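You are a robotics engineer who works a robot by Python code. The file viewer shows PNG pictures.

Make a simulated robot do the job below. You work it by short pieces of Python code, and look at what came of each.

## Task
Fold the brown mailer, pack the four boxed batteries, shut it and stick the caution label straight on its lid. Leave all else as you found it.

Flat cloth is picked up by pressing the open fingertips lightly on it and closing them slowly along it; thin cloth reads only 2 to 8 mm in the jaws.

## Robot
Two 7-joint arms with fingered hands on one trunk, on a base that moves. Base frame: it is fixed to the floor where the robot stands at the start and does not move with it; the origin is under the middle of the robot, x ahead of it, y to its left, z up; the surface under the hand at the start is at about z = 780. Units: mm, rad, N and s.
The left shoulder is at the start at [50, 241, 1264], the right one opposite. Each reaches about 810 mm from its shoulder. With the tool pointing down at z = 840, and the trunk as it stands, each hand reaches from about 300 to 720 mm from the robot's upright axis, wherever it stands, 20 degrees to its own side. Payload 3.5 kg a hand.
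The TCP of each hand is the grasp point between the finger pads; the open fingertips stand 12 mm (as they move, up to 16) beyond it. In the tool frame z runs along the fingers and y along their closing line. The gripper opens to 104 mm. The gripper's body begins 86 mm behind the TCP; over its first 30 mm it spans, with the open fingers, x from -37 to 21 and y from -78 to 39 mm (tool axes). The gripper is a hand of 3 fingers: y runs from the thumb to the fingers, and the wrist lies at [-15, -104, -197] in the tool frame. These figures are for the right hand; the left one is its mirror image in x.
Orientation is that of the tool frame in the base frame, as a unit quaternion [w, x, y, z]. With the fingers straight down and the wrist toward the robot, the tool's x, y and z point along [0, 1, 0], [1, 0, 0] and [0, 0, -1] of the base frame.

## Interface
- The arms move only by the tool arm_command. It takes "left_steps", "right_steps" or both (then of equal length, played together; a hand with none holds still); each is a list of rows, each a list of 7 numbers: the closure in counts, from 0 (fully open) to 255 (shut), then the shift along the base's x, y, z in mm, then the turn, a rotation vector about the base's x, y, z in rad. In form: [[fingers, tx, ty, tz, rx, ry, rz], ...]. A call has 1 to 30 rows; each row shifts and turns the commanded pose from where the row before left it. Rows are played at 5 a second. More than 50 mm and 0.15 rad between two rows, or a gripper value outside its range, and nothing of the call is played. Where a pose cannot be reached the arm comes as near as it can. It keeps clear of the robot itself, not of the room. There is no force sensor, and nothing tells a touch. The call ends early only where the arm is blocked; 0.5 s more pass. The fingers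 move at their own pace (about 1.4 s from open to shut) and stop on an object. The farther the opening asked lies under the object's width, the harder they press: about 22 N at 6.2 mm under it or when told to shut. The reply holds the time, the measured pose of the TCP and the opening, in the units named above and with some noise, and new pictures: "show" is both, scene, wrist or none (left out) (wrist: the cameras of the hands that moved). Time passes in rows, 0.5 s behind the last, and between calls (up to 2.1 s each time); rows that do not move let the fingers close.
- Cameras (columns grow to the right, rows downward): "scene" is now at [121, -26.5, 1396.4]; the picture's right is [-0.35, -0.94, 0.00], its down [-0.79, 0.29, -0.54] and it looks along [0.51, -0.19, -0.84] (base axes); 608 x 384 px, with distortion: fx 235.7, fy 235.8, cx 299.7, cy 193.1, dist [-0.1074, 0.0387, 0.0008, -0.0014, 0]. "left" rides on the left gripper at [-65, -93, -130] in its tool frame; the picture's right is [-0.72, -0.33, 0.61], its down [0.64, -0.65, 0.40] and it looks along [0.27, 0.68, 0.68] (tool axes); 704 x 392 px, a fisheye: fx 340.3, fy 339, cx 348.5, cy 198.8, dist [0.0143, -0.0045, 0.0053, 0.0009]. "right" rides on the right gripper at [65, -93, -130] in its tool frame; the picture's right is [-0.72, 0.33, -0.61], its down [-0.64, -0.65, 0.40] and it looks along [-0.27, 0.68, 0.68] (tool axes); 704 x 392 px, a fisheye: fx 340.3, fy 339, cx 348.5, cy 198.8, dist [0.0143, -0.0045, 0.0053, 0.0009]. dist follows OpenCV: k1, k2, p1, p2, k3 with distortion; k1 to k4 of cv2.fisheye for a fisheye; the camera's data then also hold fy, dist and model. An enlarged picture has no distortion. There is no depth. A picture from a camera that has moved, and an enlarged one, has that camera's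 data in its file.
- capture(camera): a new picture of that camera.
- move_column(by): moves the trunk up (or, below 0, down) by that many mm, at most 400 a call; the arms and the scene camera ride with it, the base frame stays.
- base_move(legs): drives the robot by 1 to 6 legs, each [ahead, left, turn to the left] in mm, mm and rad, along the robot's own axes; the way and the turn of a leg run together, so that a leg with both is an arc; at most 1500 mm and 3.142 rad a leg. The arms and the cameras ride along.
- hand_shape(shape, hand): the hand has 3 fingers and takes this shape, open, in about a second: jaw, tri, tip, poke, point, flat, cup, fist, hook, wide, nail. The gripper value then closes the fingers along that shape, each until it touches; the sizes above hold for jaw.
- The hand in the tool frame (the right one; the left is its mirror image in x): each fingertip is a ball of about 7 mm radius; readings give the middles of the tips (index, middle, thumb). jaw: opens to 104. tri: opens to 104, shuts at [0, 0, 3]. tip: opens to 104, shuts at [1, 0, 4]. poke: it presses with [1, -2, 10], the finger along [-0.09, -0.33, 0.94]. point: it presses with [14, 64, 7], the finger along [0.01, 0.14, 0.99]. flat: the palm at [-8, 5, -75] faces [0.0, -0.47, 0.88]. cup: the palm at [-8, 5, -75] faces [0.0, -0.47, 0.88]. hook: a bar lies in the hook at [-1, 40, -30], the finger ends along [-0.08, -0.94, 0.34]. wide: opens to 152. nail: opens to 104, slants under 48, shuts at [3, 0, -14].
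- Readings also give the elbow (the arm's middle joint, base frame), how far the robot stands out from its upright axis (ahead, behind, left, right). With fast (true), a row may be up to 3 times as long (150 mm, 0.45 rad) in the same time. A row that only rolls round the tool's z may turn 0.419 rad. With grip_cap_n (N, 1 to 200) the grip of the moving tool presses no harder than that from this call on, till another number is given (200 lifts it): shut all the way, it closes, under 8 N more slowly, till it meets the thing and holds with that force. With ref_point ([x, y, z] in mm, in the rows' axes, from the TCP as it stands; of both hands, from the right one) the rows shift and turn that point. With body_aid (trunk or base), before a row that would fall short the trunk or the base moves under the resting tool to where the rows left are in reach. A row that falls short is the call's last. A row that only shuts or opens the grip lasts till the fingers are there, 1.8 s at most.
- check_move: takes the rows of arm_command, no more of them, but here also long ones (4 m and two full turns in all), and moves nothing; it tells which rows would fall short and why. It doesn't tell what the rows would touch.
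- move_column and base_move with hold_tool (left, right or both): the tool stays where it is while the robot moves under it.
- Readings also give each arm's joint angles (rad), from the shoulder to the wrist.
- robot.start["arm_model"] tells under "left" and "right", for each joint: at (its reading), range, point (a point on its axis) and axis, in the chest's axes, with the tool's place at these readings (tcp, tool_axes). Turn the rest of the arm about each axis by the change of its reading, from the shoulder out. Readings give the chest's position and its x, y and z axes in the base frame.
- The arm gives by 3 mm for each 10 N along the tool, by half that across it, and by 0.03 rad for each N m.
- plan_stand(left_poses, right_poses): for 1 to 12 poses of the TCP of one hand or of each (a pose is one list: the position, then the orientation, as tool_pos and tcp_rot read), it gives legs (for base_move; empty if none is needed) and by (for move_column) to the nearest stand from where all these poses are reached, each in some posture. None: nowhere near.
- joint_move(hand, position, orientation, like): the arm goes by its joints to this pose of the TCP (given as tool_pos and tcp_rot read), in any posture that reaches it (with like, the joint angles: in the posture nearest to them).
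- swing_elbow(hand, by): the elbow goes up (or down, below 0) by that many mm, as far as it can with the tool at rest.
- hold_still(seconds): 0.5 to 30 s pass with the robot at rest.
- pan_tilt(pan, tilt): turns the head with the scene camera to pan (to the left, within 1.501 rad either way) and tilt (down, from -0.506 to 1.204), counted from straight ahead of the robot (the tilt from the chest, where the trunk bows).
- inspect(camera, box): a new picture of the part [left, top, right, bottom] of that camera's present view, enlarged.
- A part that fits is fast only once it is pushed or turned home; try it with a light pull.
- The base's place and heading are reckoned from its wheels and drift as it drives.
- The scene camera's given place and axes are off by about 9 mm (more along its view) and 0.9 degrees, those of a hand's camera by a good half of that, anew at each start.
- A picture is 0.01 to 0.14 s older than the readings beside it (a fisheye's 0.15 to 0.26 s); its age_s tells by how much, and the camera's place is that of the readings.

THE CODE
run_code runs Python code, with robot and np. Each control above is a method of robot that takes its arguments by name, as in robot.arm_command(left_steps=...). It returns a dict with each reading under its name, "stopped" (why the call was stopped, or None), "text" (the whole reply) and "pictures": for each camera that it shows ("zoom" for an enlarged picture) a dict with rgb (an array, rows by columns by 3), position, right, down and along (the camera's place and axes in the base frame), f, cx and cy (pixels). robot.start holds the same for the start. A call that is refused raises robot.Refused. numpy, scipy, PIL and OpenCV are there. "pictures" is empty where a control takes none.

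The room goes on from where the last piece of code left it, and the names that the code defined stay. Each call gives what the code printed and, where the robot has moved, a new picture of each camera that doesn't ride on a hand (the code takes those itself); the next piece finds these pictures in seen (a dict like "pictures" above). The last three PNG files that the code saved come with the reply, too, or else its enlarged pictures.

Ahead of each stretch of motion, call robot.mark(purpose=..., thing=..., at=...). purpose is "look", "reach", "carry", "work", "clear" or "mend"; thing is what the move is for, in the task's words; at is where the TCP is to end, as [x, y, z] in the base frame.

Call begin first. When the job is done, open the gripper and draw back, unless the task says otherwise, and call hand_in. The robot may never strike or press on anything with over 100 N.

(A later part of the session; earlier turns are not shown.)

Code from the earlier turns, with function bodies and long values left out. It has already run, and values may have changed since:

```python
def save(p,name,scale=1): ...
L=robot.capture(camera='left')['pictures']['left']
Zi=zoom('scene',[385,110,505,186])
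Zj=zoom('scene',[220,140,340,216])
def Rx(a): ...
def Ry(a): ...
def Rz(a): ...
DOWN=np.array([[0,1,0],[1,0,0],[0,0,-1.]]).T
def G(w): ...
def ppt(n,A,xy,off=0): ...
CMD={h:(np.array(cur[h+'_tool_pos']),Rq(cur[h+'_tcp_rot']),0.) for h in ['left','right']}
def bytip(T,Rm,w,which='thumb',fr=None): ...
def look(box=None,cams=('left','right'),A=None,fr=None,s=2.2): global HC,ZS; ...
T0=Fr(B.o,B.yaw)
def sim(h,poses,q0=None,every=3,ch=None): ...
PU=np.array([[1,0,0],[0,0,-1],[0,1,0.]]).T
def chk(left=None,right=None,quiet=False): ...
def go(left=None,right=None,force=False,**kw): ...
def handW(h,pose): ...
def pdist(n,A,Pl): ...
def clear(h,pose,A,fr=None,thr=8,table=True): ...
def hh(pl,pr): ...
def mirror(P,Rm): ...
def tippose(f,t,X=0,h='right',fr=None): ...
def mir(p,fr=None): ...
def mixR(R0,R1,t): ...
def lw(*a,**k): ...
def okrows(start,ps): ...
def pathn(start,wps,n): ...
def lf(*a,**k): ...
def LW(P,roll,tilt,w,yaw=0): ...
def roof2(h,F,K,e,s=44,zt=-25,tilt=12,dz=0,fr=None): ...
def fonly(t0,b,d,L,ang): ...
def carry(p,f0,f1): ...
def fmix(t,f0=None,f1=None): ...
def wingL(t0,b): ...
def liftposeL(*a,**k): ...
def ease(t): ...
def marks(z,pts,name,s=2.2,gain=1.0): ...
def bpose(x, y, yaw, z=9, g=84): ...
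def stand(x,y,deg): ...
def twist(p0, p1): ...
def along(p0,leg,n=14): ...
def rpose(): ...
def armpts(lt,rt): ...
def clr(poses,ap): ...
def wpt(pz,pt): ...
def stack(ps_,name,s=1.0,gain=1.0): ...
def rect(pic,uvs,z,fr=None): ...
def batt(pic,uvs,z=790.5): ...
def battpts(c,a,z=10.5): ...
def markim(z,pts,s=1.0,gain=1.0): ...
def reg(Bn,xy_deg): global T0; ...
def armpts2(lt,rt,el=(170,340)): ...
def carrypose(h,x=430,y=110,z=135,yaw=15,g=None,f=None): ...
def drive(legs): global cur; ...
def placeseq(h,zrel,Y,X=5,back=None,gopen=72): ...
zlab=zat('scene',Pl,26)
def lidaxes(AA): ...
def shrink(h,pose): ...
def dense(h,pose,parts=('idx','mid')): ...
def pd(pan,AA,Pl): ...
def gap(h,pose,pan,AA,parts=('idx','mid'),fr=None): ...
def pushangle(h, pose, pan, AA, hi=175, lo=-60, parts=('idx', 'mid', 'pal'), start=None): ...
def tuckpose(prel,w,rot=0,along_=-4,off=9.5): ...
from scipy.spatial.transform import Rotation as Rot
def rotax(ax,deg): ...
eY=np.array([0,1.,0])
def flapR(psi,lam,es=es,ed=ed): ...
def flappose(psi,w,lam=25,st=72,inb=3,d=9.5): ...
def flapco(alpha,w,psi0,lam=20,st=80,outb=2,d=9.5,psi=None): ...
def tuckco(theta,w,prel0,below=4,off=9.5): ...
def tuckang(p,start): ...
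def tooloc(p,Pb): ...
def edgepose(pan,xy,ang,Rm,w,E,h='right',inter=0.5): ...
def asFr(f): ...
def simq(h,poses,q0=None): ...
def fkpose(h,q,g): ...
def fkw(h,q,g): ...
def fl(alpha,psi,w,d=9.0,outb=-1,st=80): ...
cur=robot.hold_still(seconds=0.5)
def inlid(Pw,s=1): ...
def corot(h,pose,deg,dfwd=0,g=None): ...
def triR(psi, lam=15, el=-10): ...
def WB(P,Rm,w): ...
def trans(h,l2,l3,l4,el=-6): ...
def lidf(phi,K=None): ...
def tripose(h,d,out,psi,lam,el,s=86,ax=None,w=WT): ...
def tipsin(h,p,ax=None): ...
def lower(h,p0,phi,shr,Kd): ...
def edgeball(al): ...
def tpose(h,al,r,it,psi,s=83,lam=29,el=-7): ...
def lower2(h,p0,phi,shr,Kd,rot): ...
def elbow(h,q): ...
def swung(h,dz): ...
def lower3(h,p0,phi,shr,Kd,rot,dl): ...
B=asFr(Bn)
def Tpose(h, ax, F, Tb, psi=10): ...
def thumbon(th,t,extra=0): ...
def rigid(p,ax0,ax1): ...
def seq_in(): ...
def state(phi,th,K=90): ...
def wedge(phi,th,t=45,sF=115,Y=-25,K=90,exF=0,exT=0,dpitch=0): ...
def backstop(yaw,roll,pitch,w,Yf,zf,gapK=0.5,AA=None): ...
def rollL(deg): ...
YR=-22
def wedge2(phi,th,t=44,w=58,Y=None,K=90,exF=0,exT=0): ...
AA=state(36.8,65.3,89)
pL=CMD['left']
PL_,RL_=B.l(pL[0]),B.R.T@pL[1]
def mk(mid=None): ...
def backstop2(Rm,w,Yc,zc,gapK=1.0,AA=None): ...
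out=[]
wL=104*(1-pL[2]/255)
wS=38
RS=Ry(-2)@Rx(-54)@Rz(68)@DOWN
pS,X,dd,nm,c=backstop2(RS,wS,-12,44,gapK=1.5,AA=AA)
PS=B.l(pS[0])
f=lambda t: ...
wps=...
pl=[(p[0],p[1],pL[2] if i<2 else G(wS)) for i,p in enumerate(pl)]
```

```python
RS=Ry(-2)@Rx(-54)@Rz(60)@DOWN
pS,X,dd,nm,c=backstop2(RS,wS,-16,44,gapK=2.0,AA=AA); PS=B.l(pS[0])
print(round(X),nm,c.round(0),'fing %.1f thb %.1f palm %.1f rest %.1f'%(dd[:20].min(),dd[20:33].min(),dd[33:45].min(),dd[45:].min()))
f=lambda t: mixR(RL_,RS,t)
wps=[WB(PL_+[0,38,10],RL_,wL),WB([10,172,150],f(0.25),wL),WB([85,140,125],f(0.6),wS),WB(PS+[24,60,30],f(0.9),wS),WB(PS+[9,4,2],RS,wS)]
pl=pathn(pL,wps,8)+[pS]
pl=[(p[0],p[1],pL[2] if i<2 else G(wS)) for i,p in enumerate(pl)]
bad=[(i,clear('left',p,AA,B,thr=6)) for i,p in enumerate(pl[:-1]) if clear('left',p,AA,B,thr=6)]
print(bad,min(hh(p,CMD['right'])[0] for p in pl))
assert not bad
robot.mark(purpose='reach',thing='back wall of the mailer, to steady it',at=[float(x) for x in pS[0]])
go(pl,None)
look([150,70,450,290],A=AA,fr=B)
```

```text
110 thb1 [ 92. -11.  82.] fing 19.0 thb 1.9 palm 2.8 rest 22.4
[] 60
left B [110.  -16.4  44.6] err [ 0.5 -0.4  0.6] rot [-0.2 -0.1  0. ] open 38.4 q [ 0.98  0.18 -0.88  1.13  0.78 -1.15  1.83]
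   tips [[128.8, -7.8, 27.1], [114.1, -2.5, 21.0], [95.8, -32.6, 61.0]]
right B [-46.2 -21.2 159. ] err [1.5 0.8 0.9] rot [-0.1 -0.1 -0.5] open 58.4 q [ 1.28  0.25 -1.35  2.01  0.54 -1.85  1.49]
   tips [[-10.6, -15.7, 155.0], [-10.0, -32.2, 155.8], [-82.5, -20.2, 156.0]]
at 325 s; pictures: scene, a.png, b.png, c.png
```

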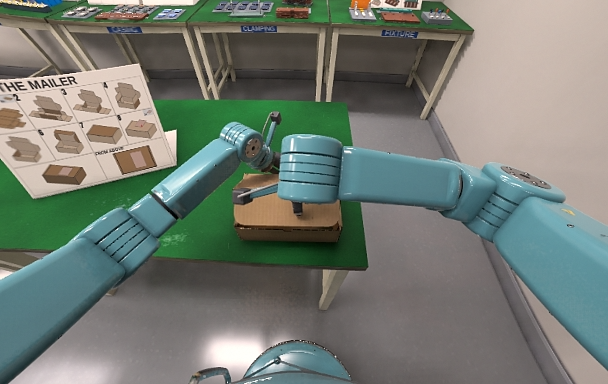

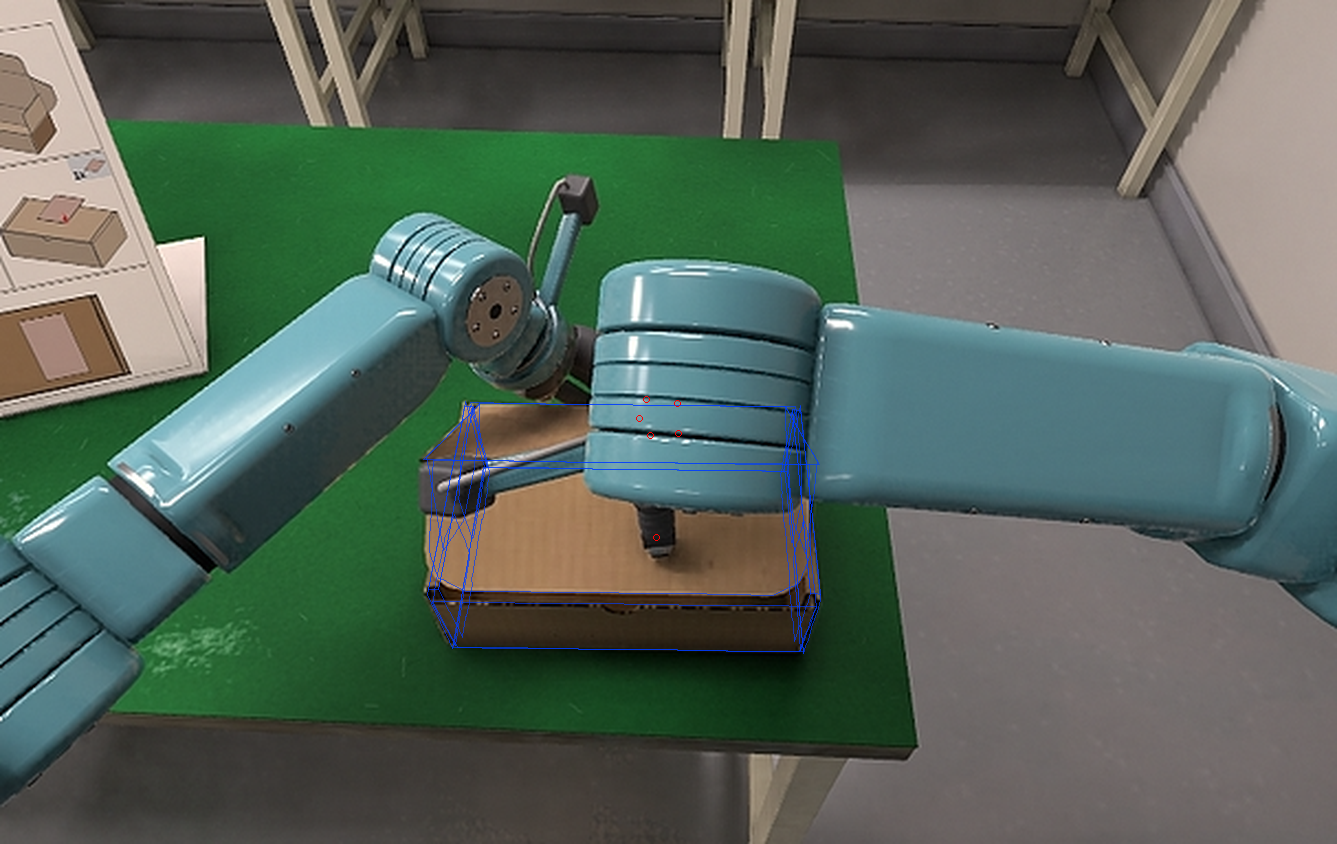

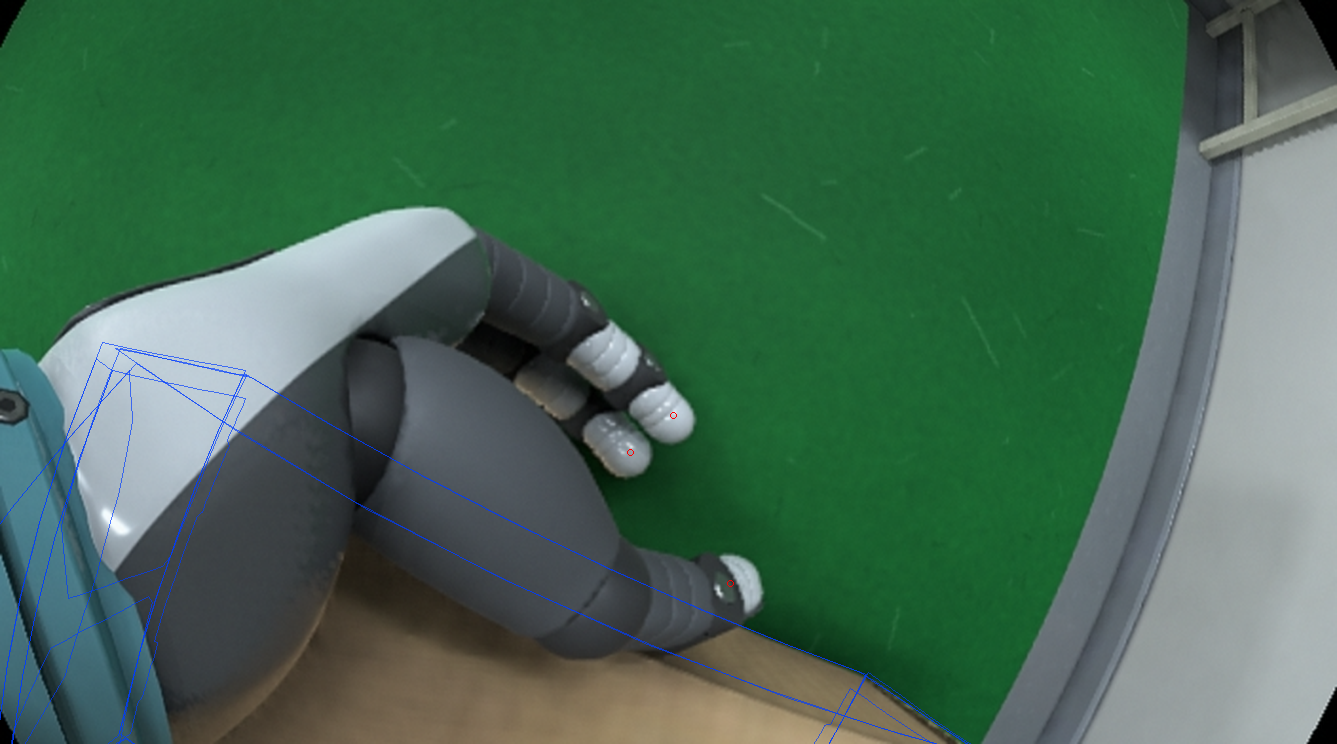

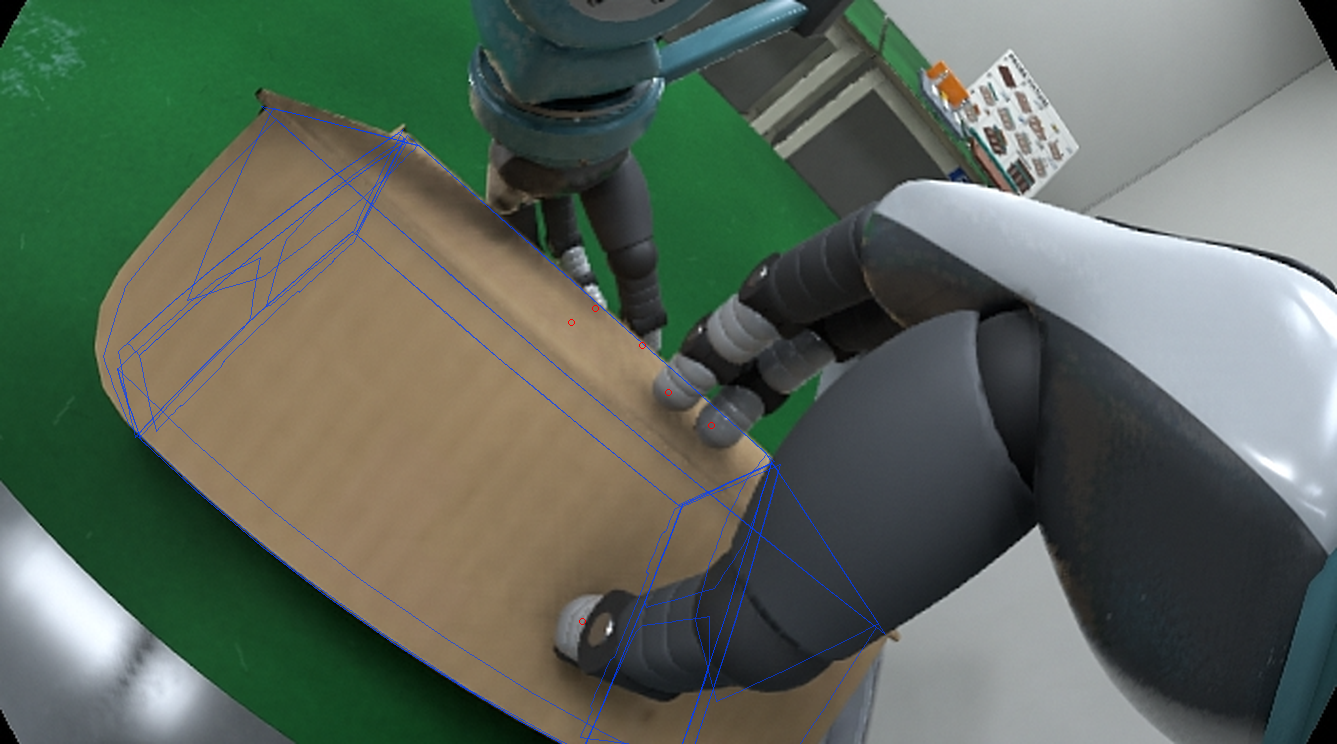

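```python
def shift(p,v): return (p[0]+B.R@np.array(v,float),p[1],p[2])
st_=[(36.2,74,0.5),(35.2,84,1),(34,93,2),(32.5,100,2.5),(31,105,3)]
pr=[shift(wedge2(ph,th,K=89)[0],[dx,0,0]) for ph,th,dx in st_]
for (ph,th,dx),p in zip(st_,pr): print(B.l(p[0]).round(0),p[2],hh(CMD['left'],p)[0],ppt('tuck',state(ph,th,89),(375.73,0)).round(0))
robot.mark(purpose='work',thing='tuck flap of the mailer lid',at=[float(x) for x in pr[-1][0]])
go(None,pr)
AA=state(31,105,89)
look([150,70,450,290],A=AA,fr=B)
```

```text
[-44. -22. 152.] 113.0 60 [-98.   0. 122.]
[-41. -22. 145.] 113.0 60 [-90.   0. 109.]
[-37. -22. 139.] 113.0 60 [-82.   0.  99.]
[-33. -22. 132.] 113.0 60 [-74.   0.  91.]
[-31. -22. 127.] 113.0 60 [-69.   0.  85.]
left B [109.5 -16.2  45. ] err [-0.1 -0.2  1. ] rot [-0.2 -0.1  0. ] open 38.4 q [ 0.98  0.18 -0.88  1.14  0.78 -1.16  1.83]
   tips [[128.3, -7.6, 27.5], [113.5, -2.3, 21.4], [95.3, -32.4, 61.4]]
right B [-32.8 -20.1 128.4] err [-1.9  1.9  1. ] rot [ 0.  -0.  -0.2] open 58.7 q [ 1.24  0.27 -1.56  2.04  0.2  -1.77  1.61]
   tips [[2.7, -14.5, 133.4], [3.1, -31.0, 134.3], [-68.9, -20.4, 115.8]]
at 326 s; pictures: scene, a.png, b.png, c.png
```

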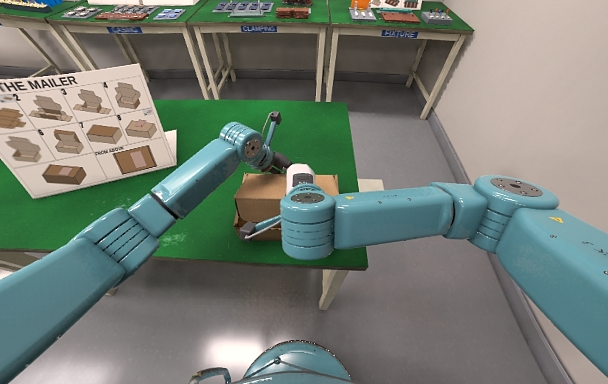

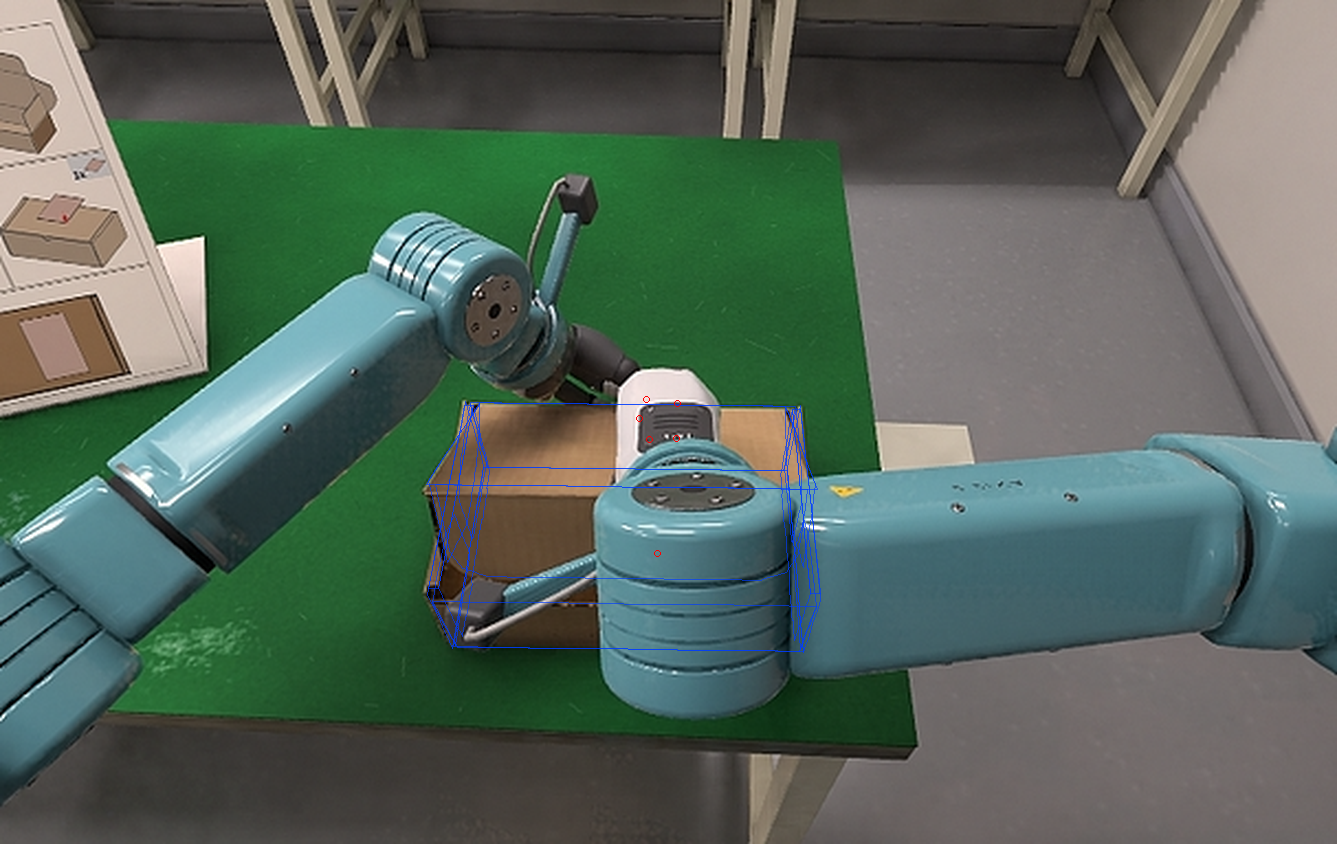

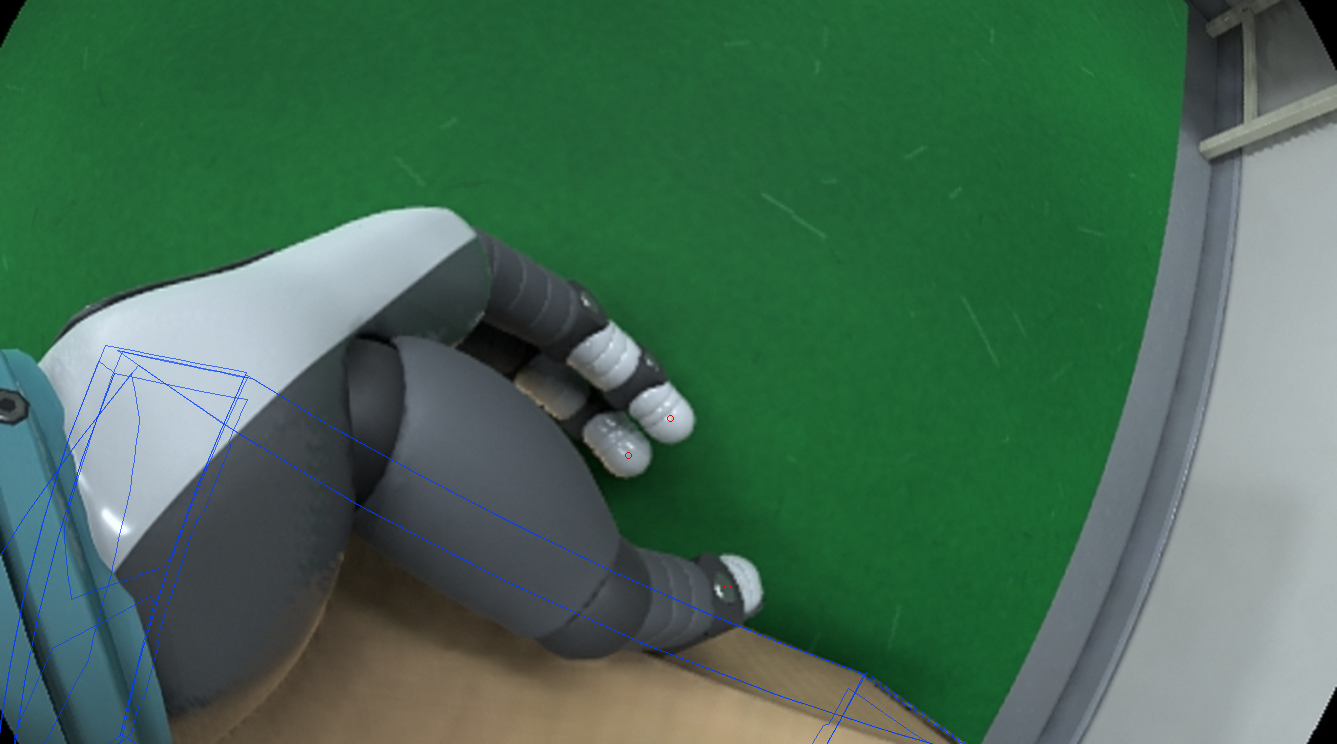

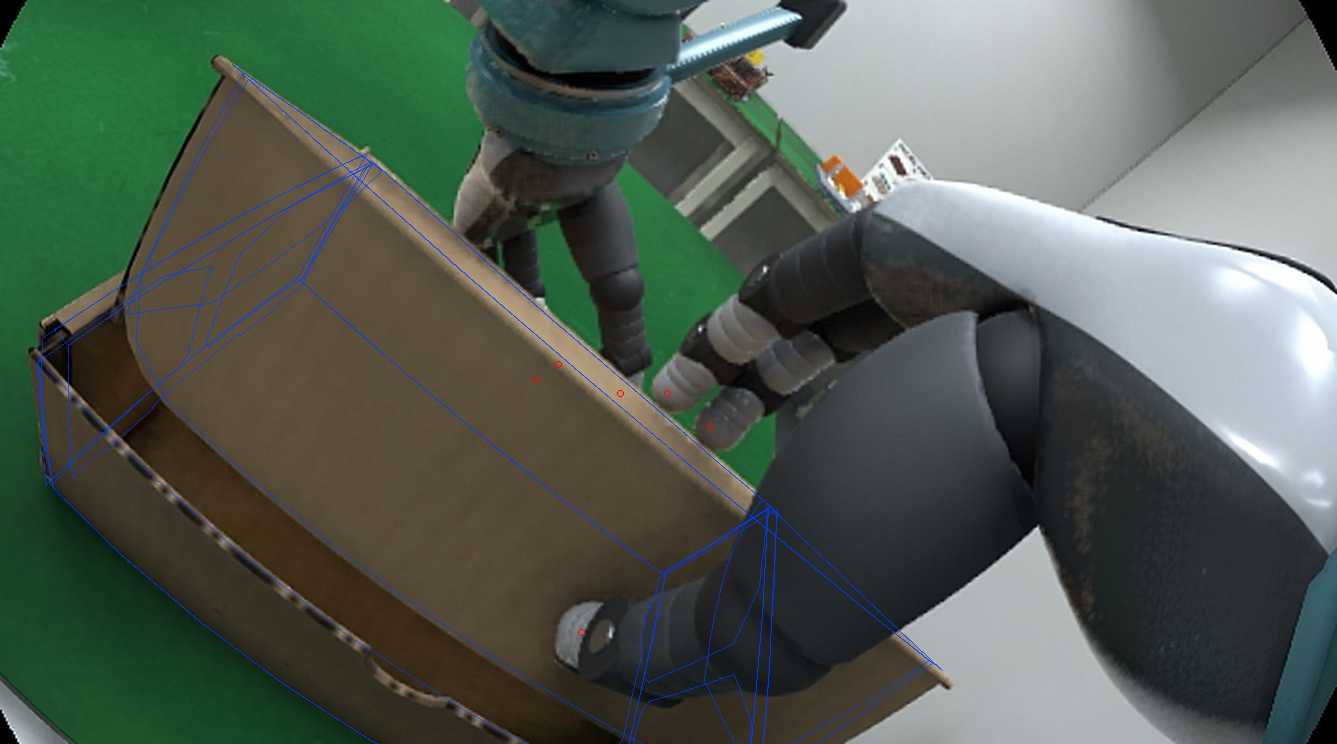

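```python
st_=[(28,104.5,3),(25,103.5,3),(22,102,3)]
pr=[shift(wedge2(ph,th,K=89)[0],[dx,0,-0.5]) for ph,th,dx in st_]
for (ph,th,dx),p in zip(st_,pr): print(B.l(p[0]).round(0),p[2],hh(CMD['left'],p)[0],clear('right',p,state(ph,th,89),B,thr=8),wedge2(ph,th,K=89)[1:])
robot.mark(purpose='work',thing='tuck flap of the mailer lid',at=[float(x) for x in pr[-1][0]])
go(None,pr)
AA=state(21.5,102,89)
look([150,70,450,290],cams=('right',),A=AA,fr=B)
```

```text
[-34. -22. 121.] 113.0 63 ['lid-:mid0 0', 'tuck-:thb0 -3'] (np.float64(95.32597870224126), np.float64(18.243368520156046))
[-37. -22. 115.] 113.0 67 ['lid-:mid0 0', 'tuck-:thb0 -3'] (np.float64(96.1507207271843), np.float64(21.290867456242093))
[-39. -22. 110.] 113.0 70 ['lid-:mid0 -0', 'tuck-:thb0 -3'] (np.float64(97.36223737246826), np.float64(24.333116821784973))
left B [109.6 -16.3  45. ] err [ 0.  -0.3  1. ] rot [-0.2 -0.1  0. ] open 38.4 q [ 0.98  0.18 -0.88  1.14  0.78 -1.16  1.83]
   tips [[128.4, -7.7, 27.5], [113.7, -2.4, 21.4], [95.4, -32.4, 61.4]]
right B [-41.3 -22.2 110. ] err [-1.9 -0.2  0.5] rot [ 0.  -0.  -0.2] open 58.1 q [ 1.19  0.26 -1.7   2.05 -0.05 -1.8   1.69]
   tips [[-7.1, -16.6, 120.5], [-6.9, -33.1, 121.5], [-72.5, -21.6, 91.6]]
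at 328 s; pictures: scene, a.png, b.png
```

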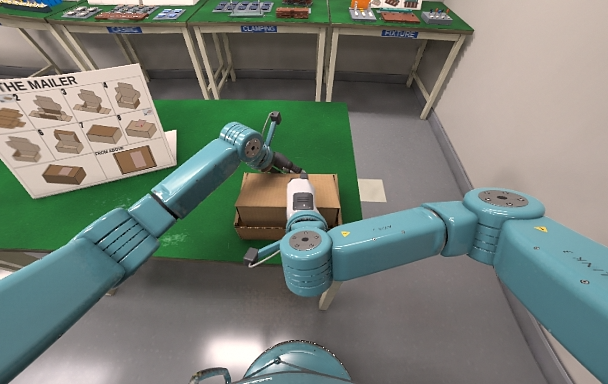

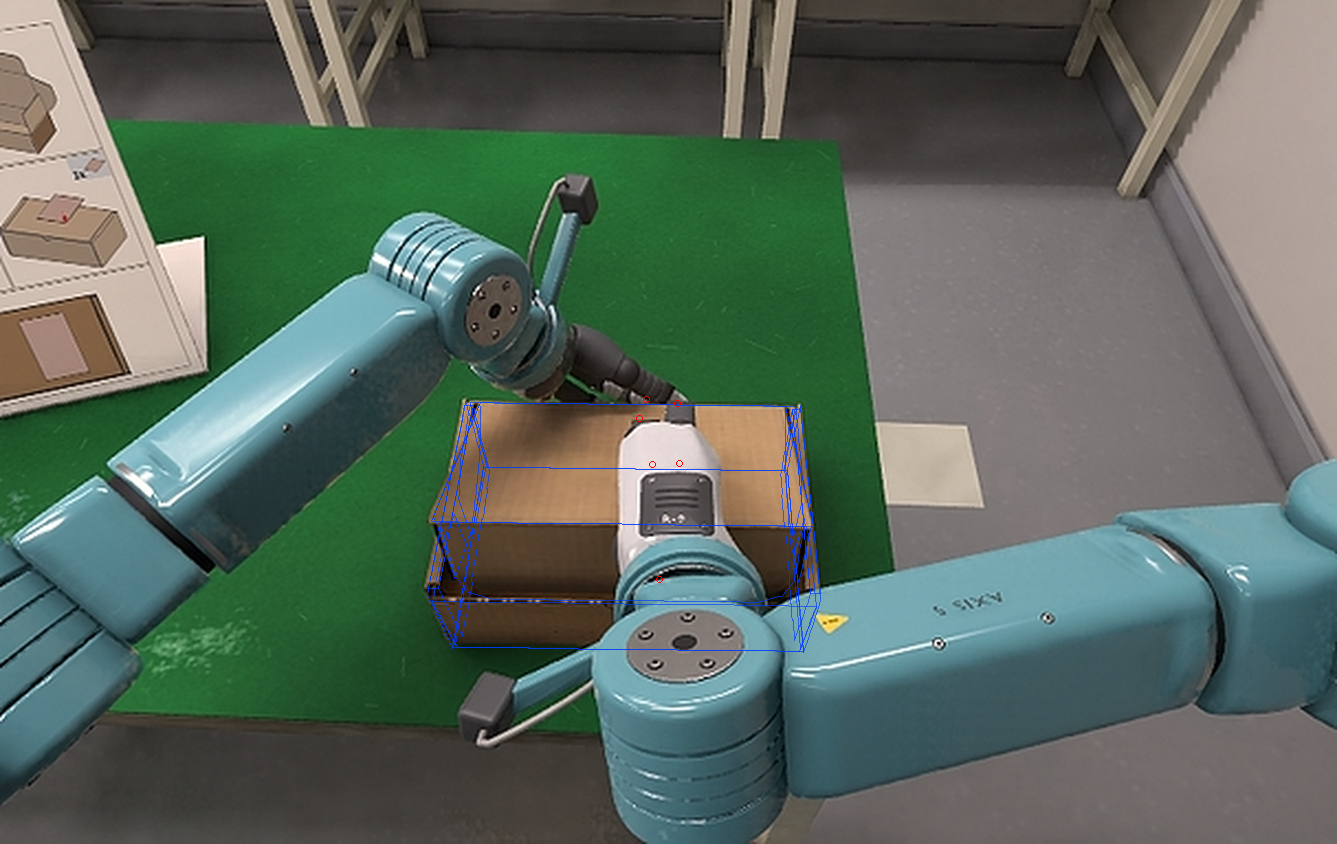

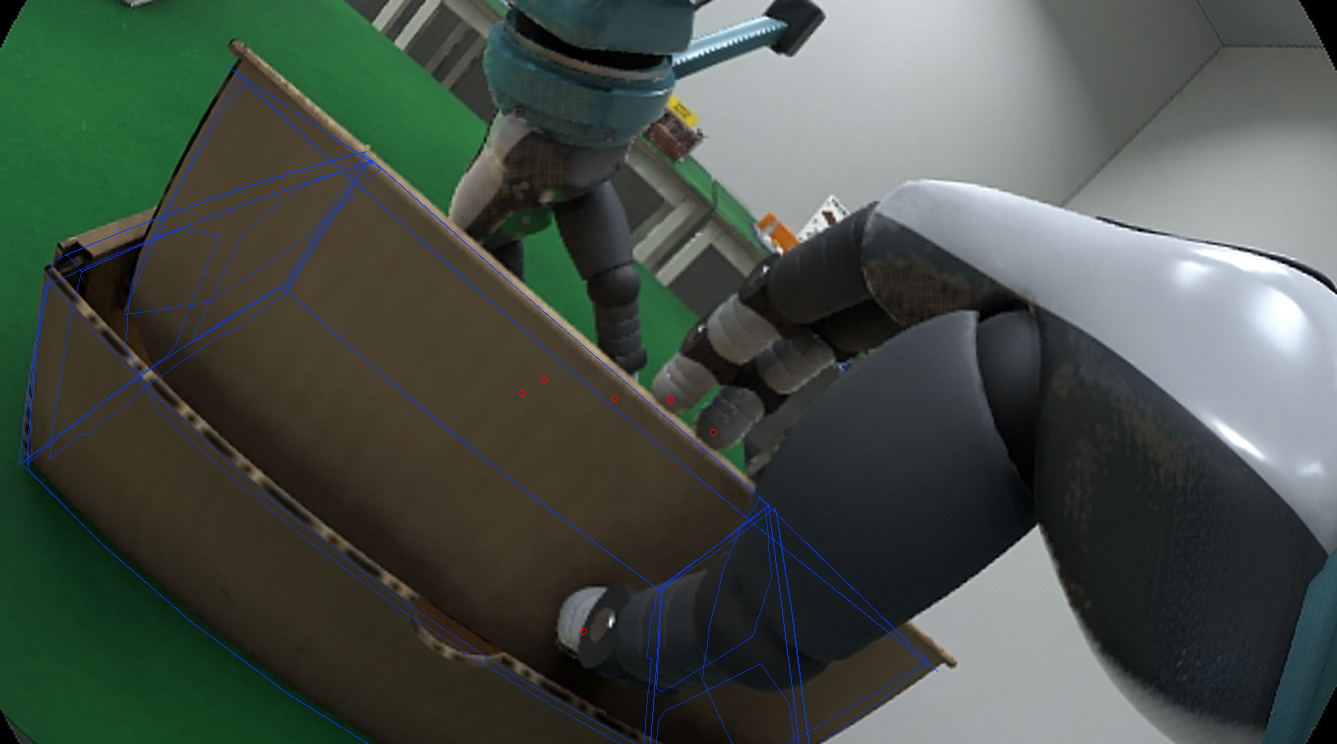

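```python
def onlid(phi,s,pitch,weff,w,ex=0,Y=YR,K=89):
    o_,es_,ed_=lidf(phi,K)[1]
    p=bytip(o_+es_*s+ed_*(-8-ex)+eY*Y,Ry(-pitch)@DOWN,weff,'fingers',B)
    return (p[0],p[1],G(w))
st_=[(21,97,19,70),(18,99,16,85),(13,102,14,88),(8,105,13,88),(4,107,12,88),(1.0,108,12,88)]
pr=[onlid(ph,s,pi,we,88) for ph,s,pi,we in st_]
for (ph,s,pi,we),p in zip(st_,pr):
    pe=(p[0],p[1],G(we)); print(B.l(p[0]).round(0),hh(CMD['left'],pe)[0],clear('right',pe,state(ph,88+ph*0.45,89),B,thr=10))
sim('right',pr,every=1); chk(None,pr)
```

```text
[-50. -22. 110.] 73 ['F-:thb0 9', 'lid-:mid0 -0']
[-61. -22. 106.] 79 ['lid-:mid0 -0']
[-69. -22. 100.] 84 ['lid-:mid0 -0']
[-74. -22.  93.] 89 ['lid-:mid0 -0']
[-78. -22.  86.] 93 ['lid-:mid0 -0']
[-80. -22.  81.] 96 ['lid-:mid0 -0']
0 [ 1.19  0.27 -1.65  2.07  0.05 -1.8   1.66] err 0.000 reach 346
1 [ 1.17  0.27 -1.63  2.09  0.1  -1.82  1.66] err 0.000 reach 342
2 [ 1.16  0.27 -1.62  2.09  0.12 -1.82  1.66] err 0.001 reach 341
3 [ 1.15  0.27 -1.63  2.09  0.13 -1.82  1.66] err 0.000 reach 342
4 [ 1.14  0.27 -1.63  2.08  0.13 -1.81  1.66] err 0.000 reach 343
5 [ 1.13  0.27 -1.64  2.08  0.12 -1.81  1.67] err 0.000 reach 345
6 rows: ['every row is in reach']
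at 328 s; pictures: scene
```

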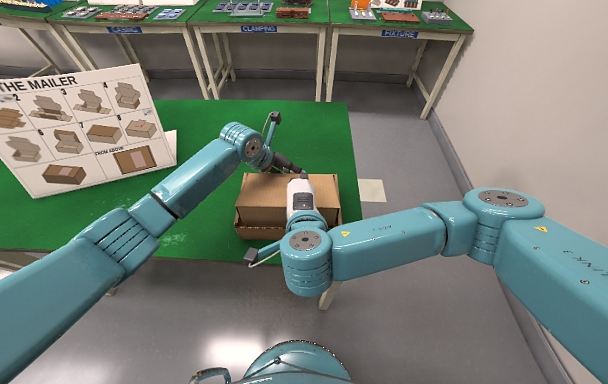

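```python
robot.mark(purpose='work',thing='mailer lid, pressed shut',at=[float(x) for x in pr[-1][0]])
go(None,pr)
AA=state(1,89,89)
look([150,70,450,290],cams=('left','right'),A=AA,fr=B)
```

```text
left B [109.8 -16.4  44.7] err [ 0.2 -0.4  0.7] rot [-0.2 -0.1  0. ] open 38.4 q [ 0.98  0.18 -0.88  1.13  0.78 -1.15  1.83]
   tips [[128.6, -7.8, 27.2], [113.9, -2.5, 21.1], [95.6, -32.5, 61.1]]
right B [-79.  -21.6  82.7] err [0.5 0.4 1.8] rot [-0.1 -0.5 -0.2] open 84.4 q [ 1.14  0.27 -1.66  2.08  0.12 -1.81  1.69]
   tips [[-30.0, -16.2, 89.3], [-29.6, -32.9, 91.2], [-128.6, -21.2, 68.7]]
at 329 s; pictures: scene, a.png, b.png, c.png
```

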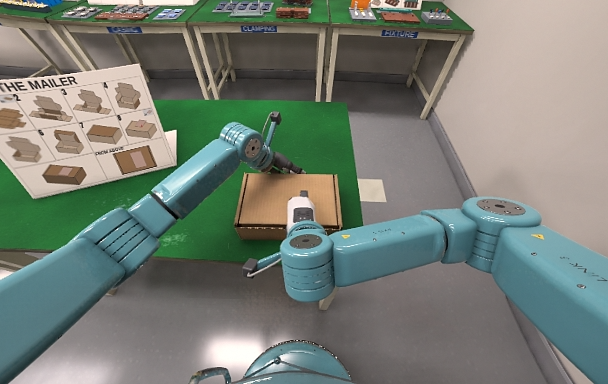

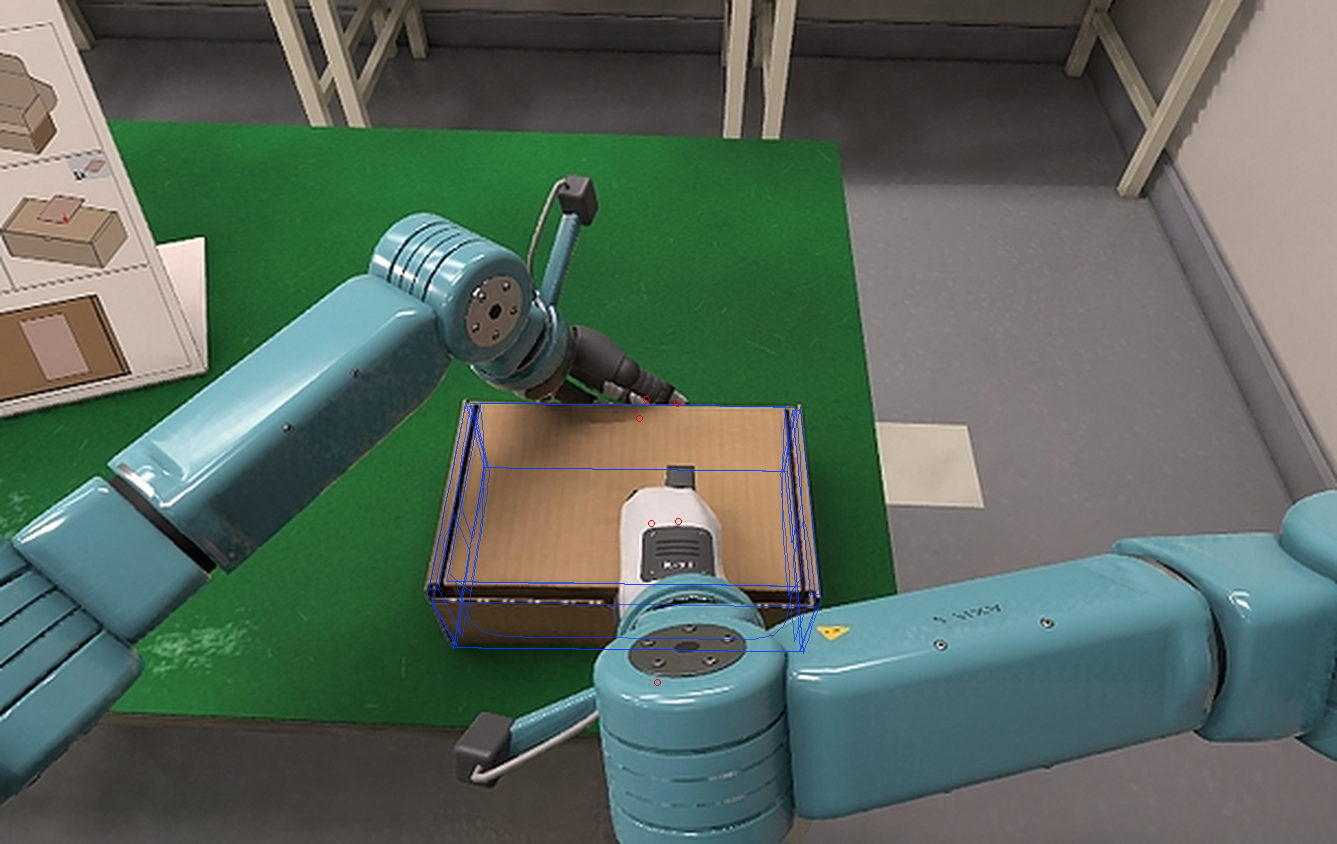

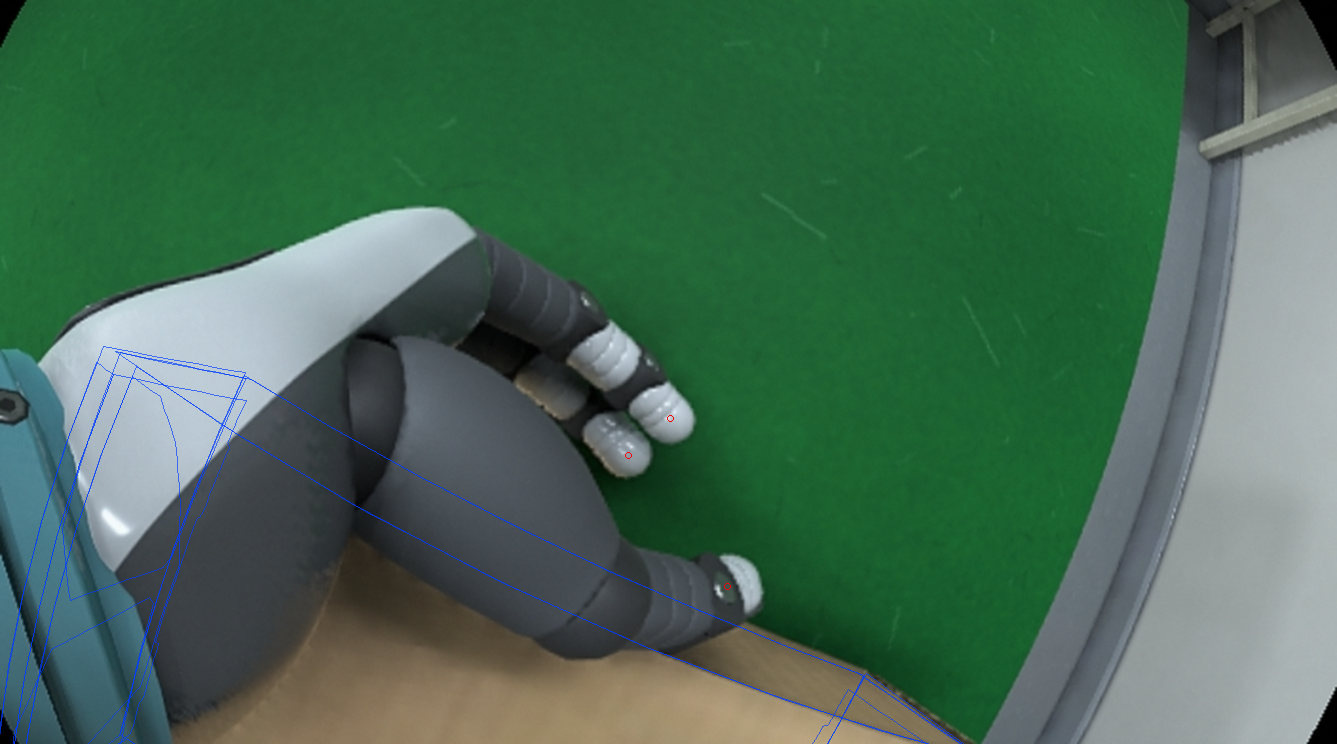

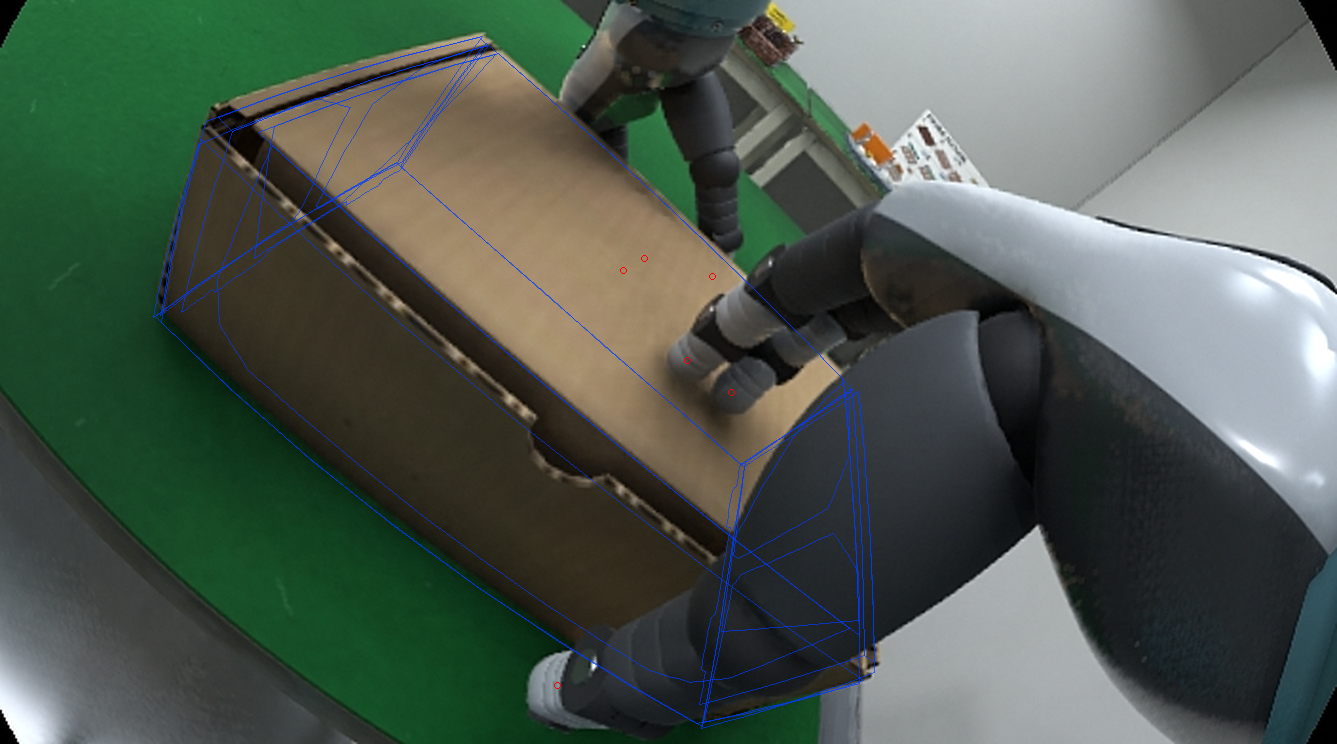

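```python
p0=CMD['right']
robot.mark(purpose='work',thing='mailer lid, pressed home',at=[float(x) for x in shift(p0,[0,0,-6.5])[0]])
go(None,[shift(p0,[0,0,-3.5]),shift(p0,[0,0,-6.5])])
AA=state(-1,89,89)
look([150,70,450,290],cams=('right',),A=AA,fr=B)
```

```text
left B [110.1 -14.8  44. ] err [0.6 1.2 0. ] rot [-0.2 -0.1  0. ] open 38.4 q [ 0.98  0.18 -0.88  1.13  0.78 -1.15  1.83]
   tips [[128.9, -6.2, 26.5], [114.2, -0.9, 20.4], [95.9, -30.9, 60.4]]
right B [-79.9 -22.5  76. ] err [-0.3 -0.5  1.6] rot [ 0.1 -0.9 -0.3] open 85.6 q [ 1.13  0.27 -1.66  2.07  0.1  -1.8   1.69]
   tips [[-29.9, -16.0, 83.0], [-30.9, -33.8, 82.9], [-129.3, -22.0, 61.6]]
at 330 s; pictures: scene, a.png, b.png
```

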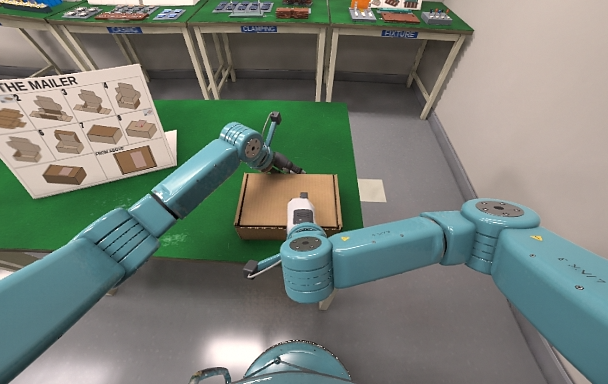

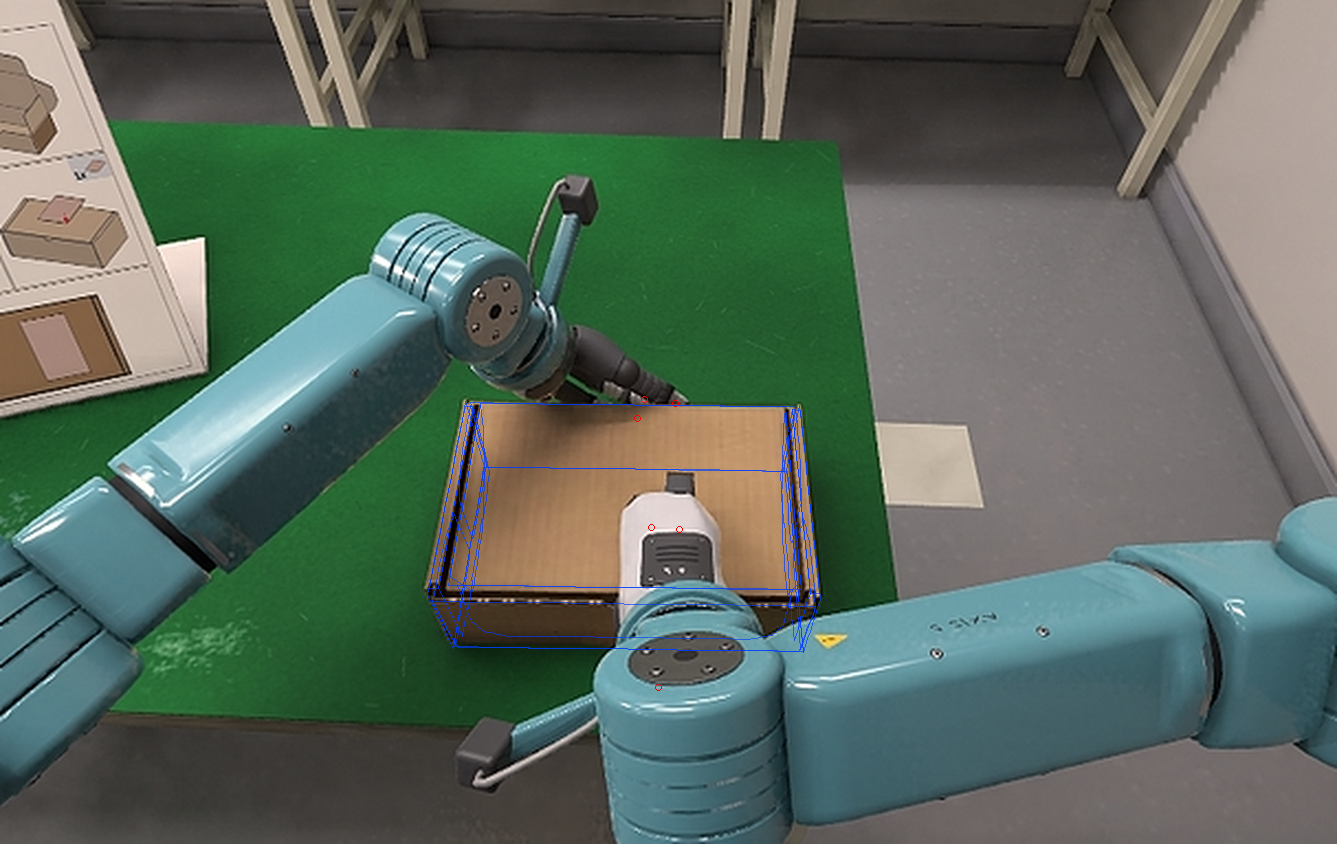

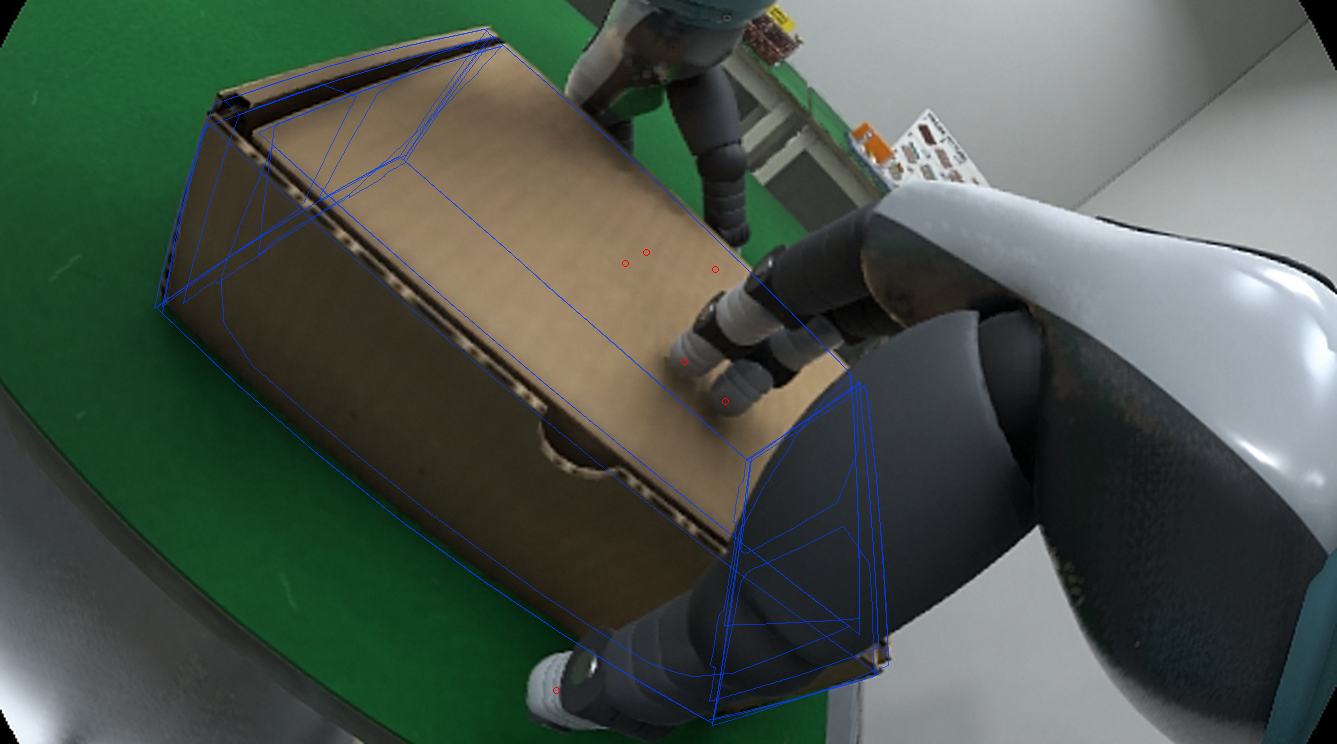

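```python
import os
pics={k:v for k,v in globals().items() if isinstance(v,dict) and 'rgb' in v}
Pl=T0.w(np.array([234,770,100.]))
for k,v in pics.items():
    d=Pl-np.array(v['position']); c=d@np.array(v['along'])/np.linalg.norm(d)
    if c>0.6: print(k,v['rgb'].shape,round(v['f']),T0.l(np.array(v['position'])).round(0),round(float(c),3))
print(sorted(os.listdir('.'))[:80])
print(PU)
```

```text
L (392, 704, 3) 340 [-100.  429.  344.] 0.947
Z0 (384, 608, 3) 418 [-284.  370.  616.] 0.812
S0 (384, 608, 3) 236 [-284.  370.  616.] 0.812
Za (384, 608, 3) 1105 [-284.  370.  616.] 0.812
Zb (384, 608, 3) 1246 [-284.  370.  616.] 0.812
Zc (384, 608, 3) 1290 [-284.  370.  616.] 0.812
Zd (384, 608, 3) 218 [-284.  370.  616.] 0.812
Ze (384, 608, 3) 828 [-284.  370.  616.] 0.812
Zf (384, 608, 3) 990 [-284.  370.  616.] 0.812
S2 (384, 608, 3) 236 [-281.  397.  621.] 0.925
Zi (384, 608, 3) 1061 [-281.  397.  621.] 0.925
Zj (384, 608, 3) 1174 [-281.  397.  621.] 0.925
Zk (384, 608, 3) 524 [-281.  397.  621.] 0.925
Zl (384, 608, 3) 506 [-281.  397.  621.] 0.925
S3 (384, 608, 3) 236 [-410.  -11.  621.] 0.693
L3 (392, 704, 3) 340 [-227.  -18.  345.] 0.724
Zm (384, 608, 3) 605 [-410.  -11.  621.] 0.693
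Zn (384, 608, 3) 971 [-410.  -11.  621.] 0.693
Zo (384, 608, 3) 1116 [-410.  -11.  621.] 0.693
tZa (384, 608, 3) 1105 [  -19.   123. -1173.] 0.893
tZn (384, 608, 3) 971 [   11.   141. -1179.] 0.95
tR (392, 704, 3) 340 [-334.  301. -898.] 0.602
Zt (384, 608, 3) 625 [-369.  -16.  551.] 0.651
z1 (384, 608, 3) 2291 [-285.  601.  549.] 0.945
Zw (384, 608, 3) 503 [-369.  -16.  551.] 0.651
Zg2 (384, 608, 3) 2414 [-369.  -16.  551.] 0.651
Ze2 (384, 608, 3) 1082 [-369.  -16.  551.] 0.651
Rq_ (392, 704, 3) 340 [ -20. -693.  218.] 0.611
ZR (704, 704, 3) 1267 [-119. -399.  119.] 0.801
z3 (384, 608, 3) 2100 [-285.  601.  549.] 0.945
zg (384, 608, 3) 1394 [ 472. -523.  550.] 0.818
zgl (704, 704, 3) 344 [ 377. -423.  248.] 0.876
zrr (704, 704, 3) 740 [ 542. -319.  260.] 0.747
pic (384, 608, 3) 1353 [-285.  601.  549.] 0.945
hl (392, 704, 3) 340 [-80. 715. 139.] 0.787
hr (392, 704, 3) 340 [-86. 336. 134.] 0.754
zp (384, 608, 3) 1356 [-285.  601.  549.] 0.945
zo (384, 608, 3) 1353 [-285.  601.  549.] 0.945
zpl (704, 704, 3) 452 [-142.  761.  261.] 0.94
zor (704, 704, 3) 433 [-130.  359.  254.] 0.889
zlab (384, 608, 3) 1632 [-285.  601.  549.] 0.945
['.link', '.mark', '.new', '.shown', 'a.png', 'b.png', 'c.png', 'now.json', 'pics', 'printed.txt']
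[[ 1.  0.  0.]
 [ 0.  0.  1.]
 [ 0. -1.  0.]]
at 330 s; pictures: none, as the robot has not moved
```

```python
save(zlab,'a.png',2.2); stack([Zi,Zj],'b.png',1.15); save(L,'c.png',1.9)
```

```text
at 330 s; pictures: a.png, b.png, c.png
```

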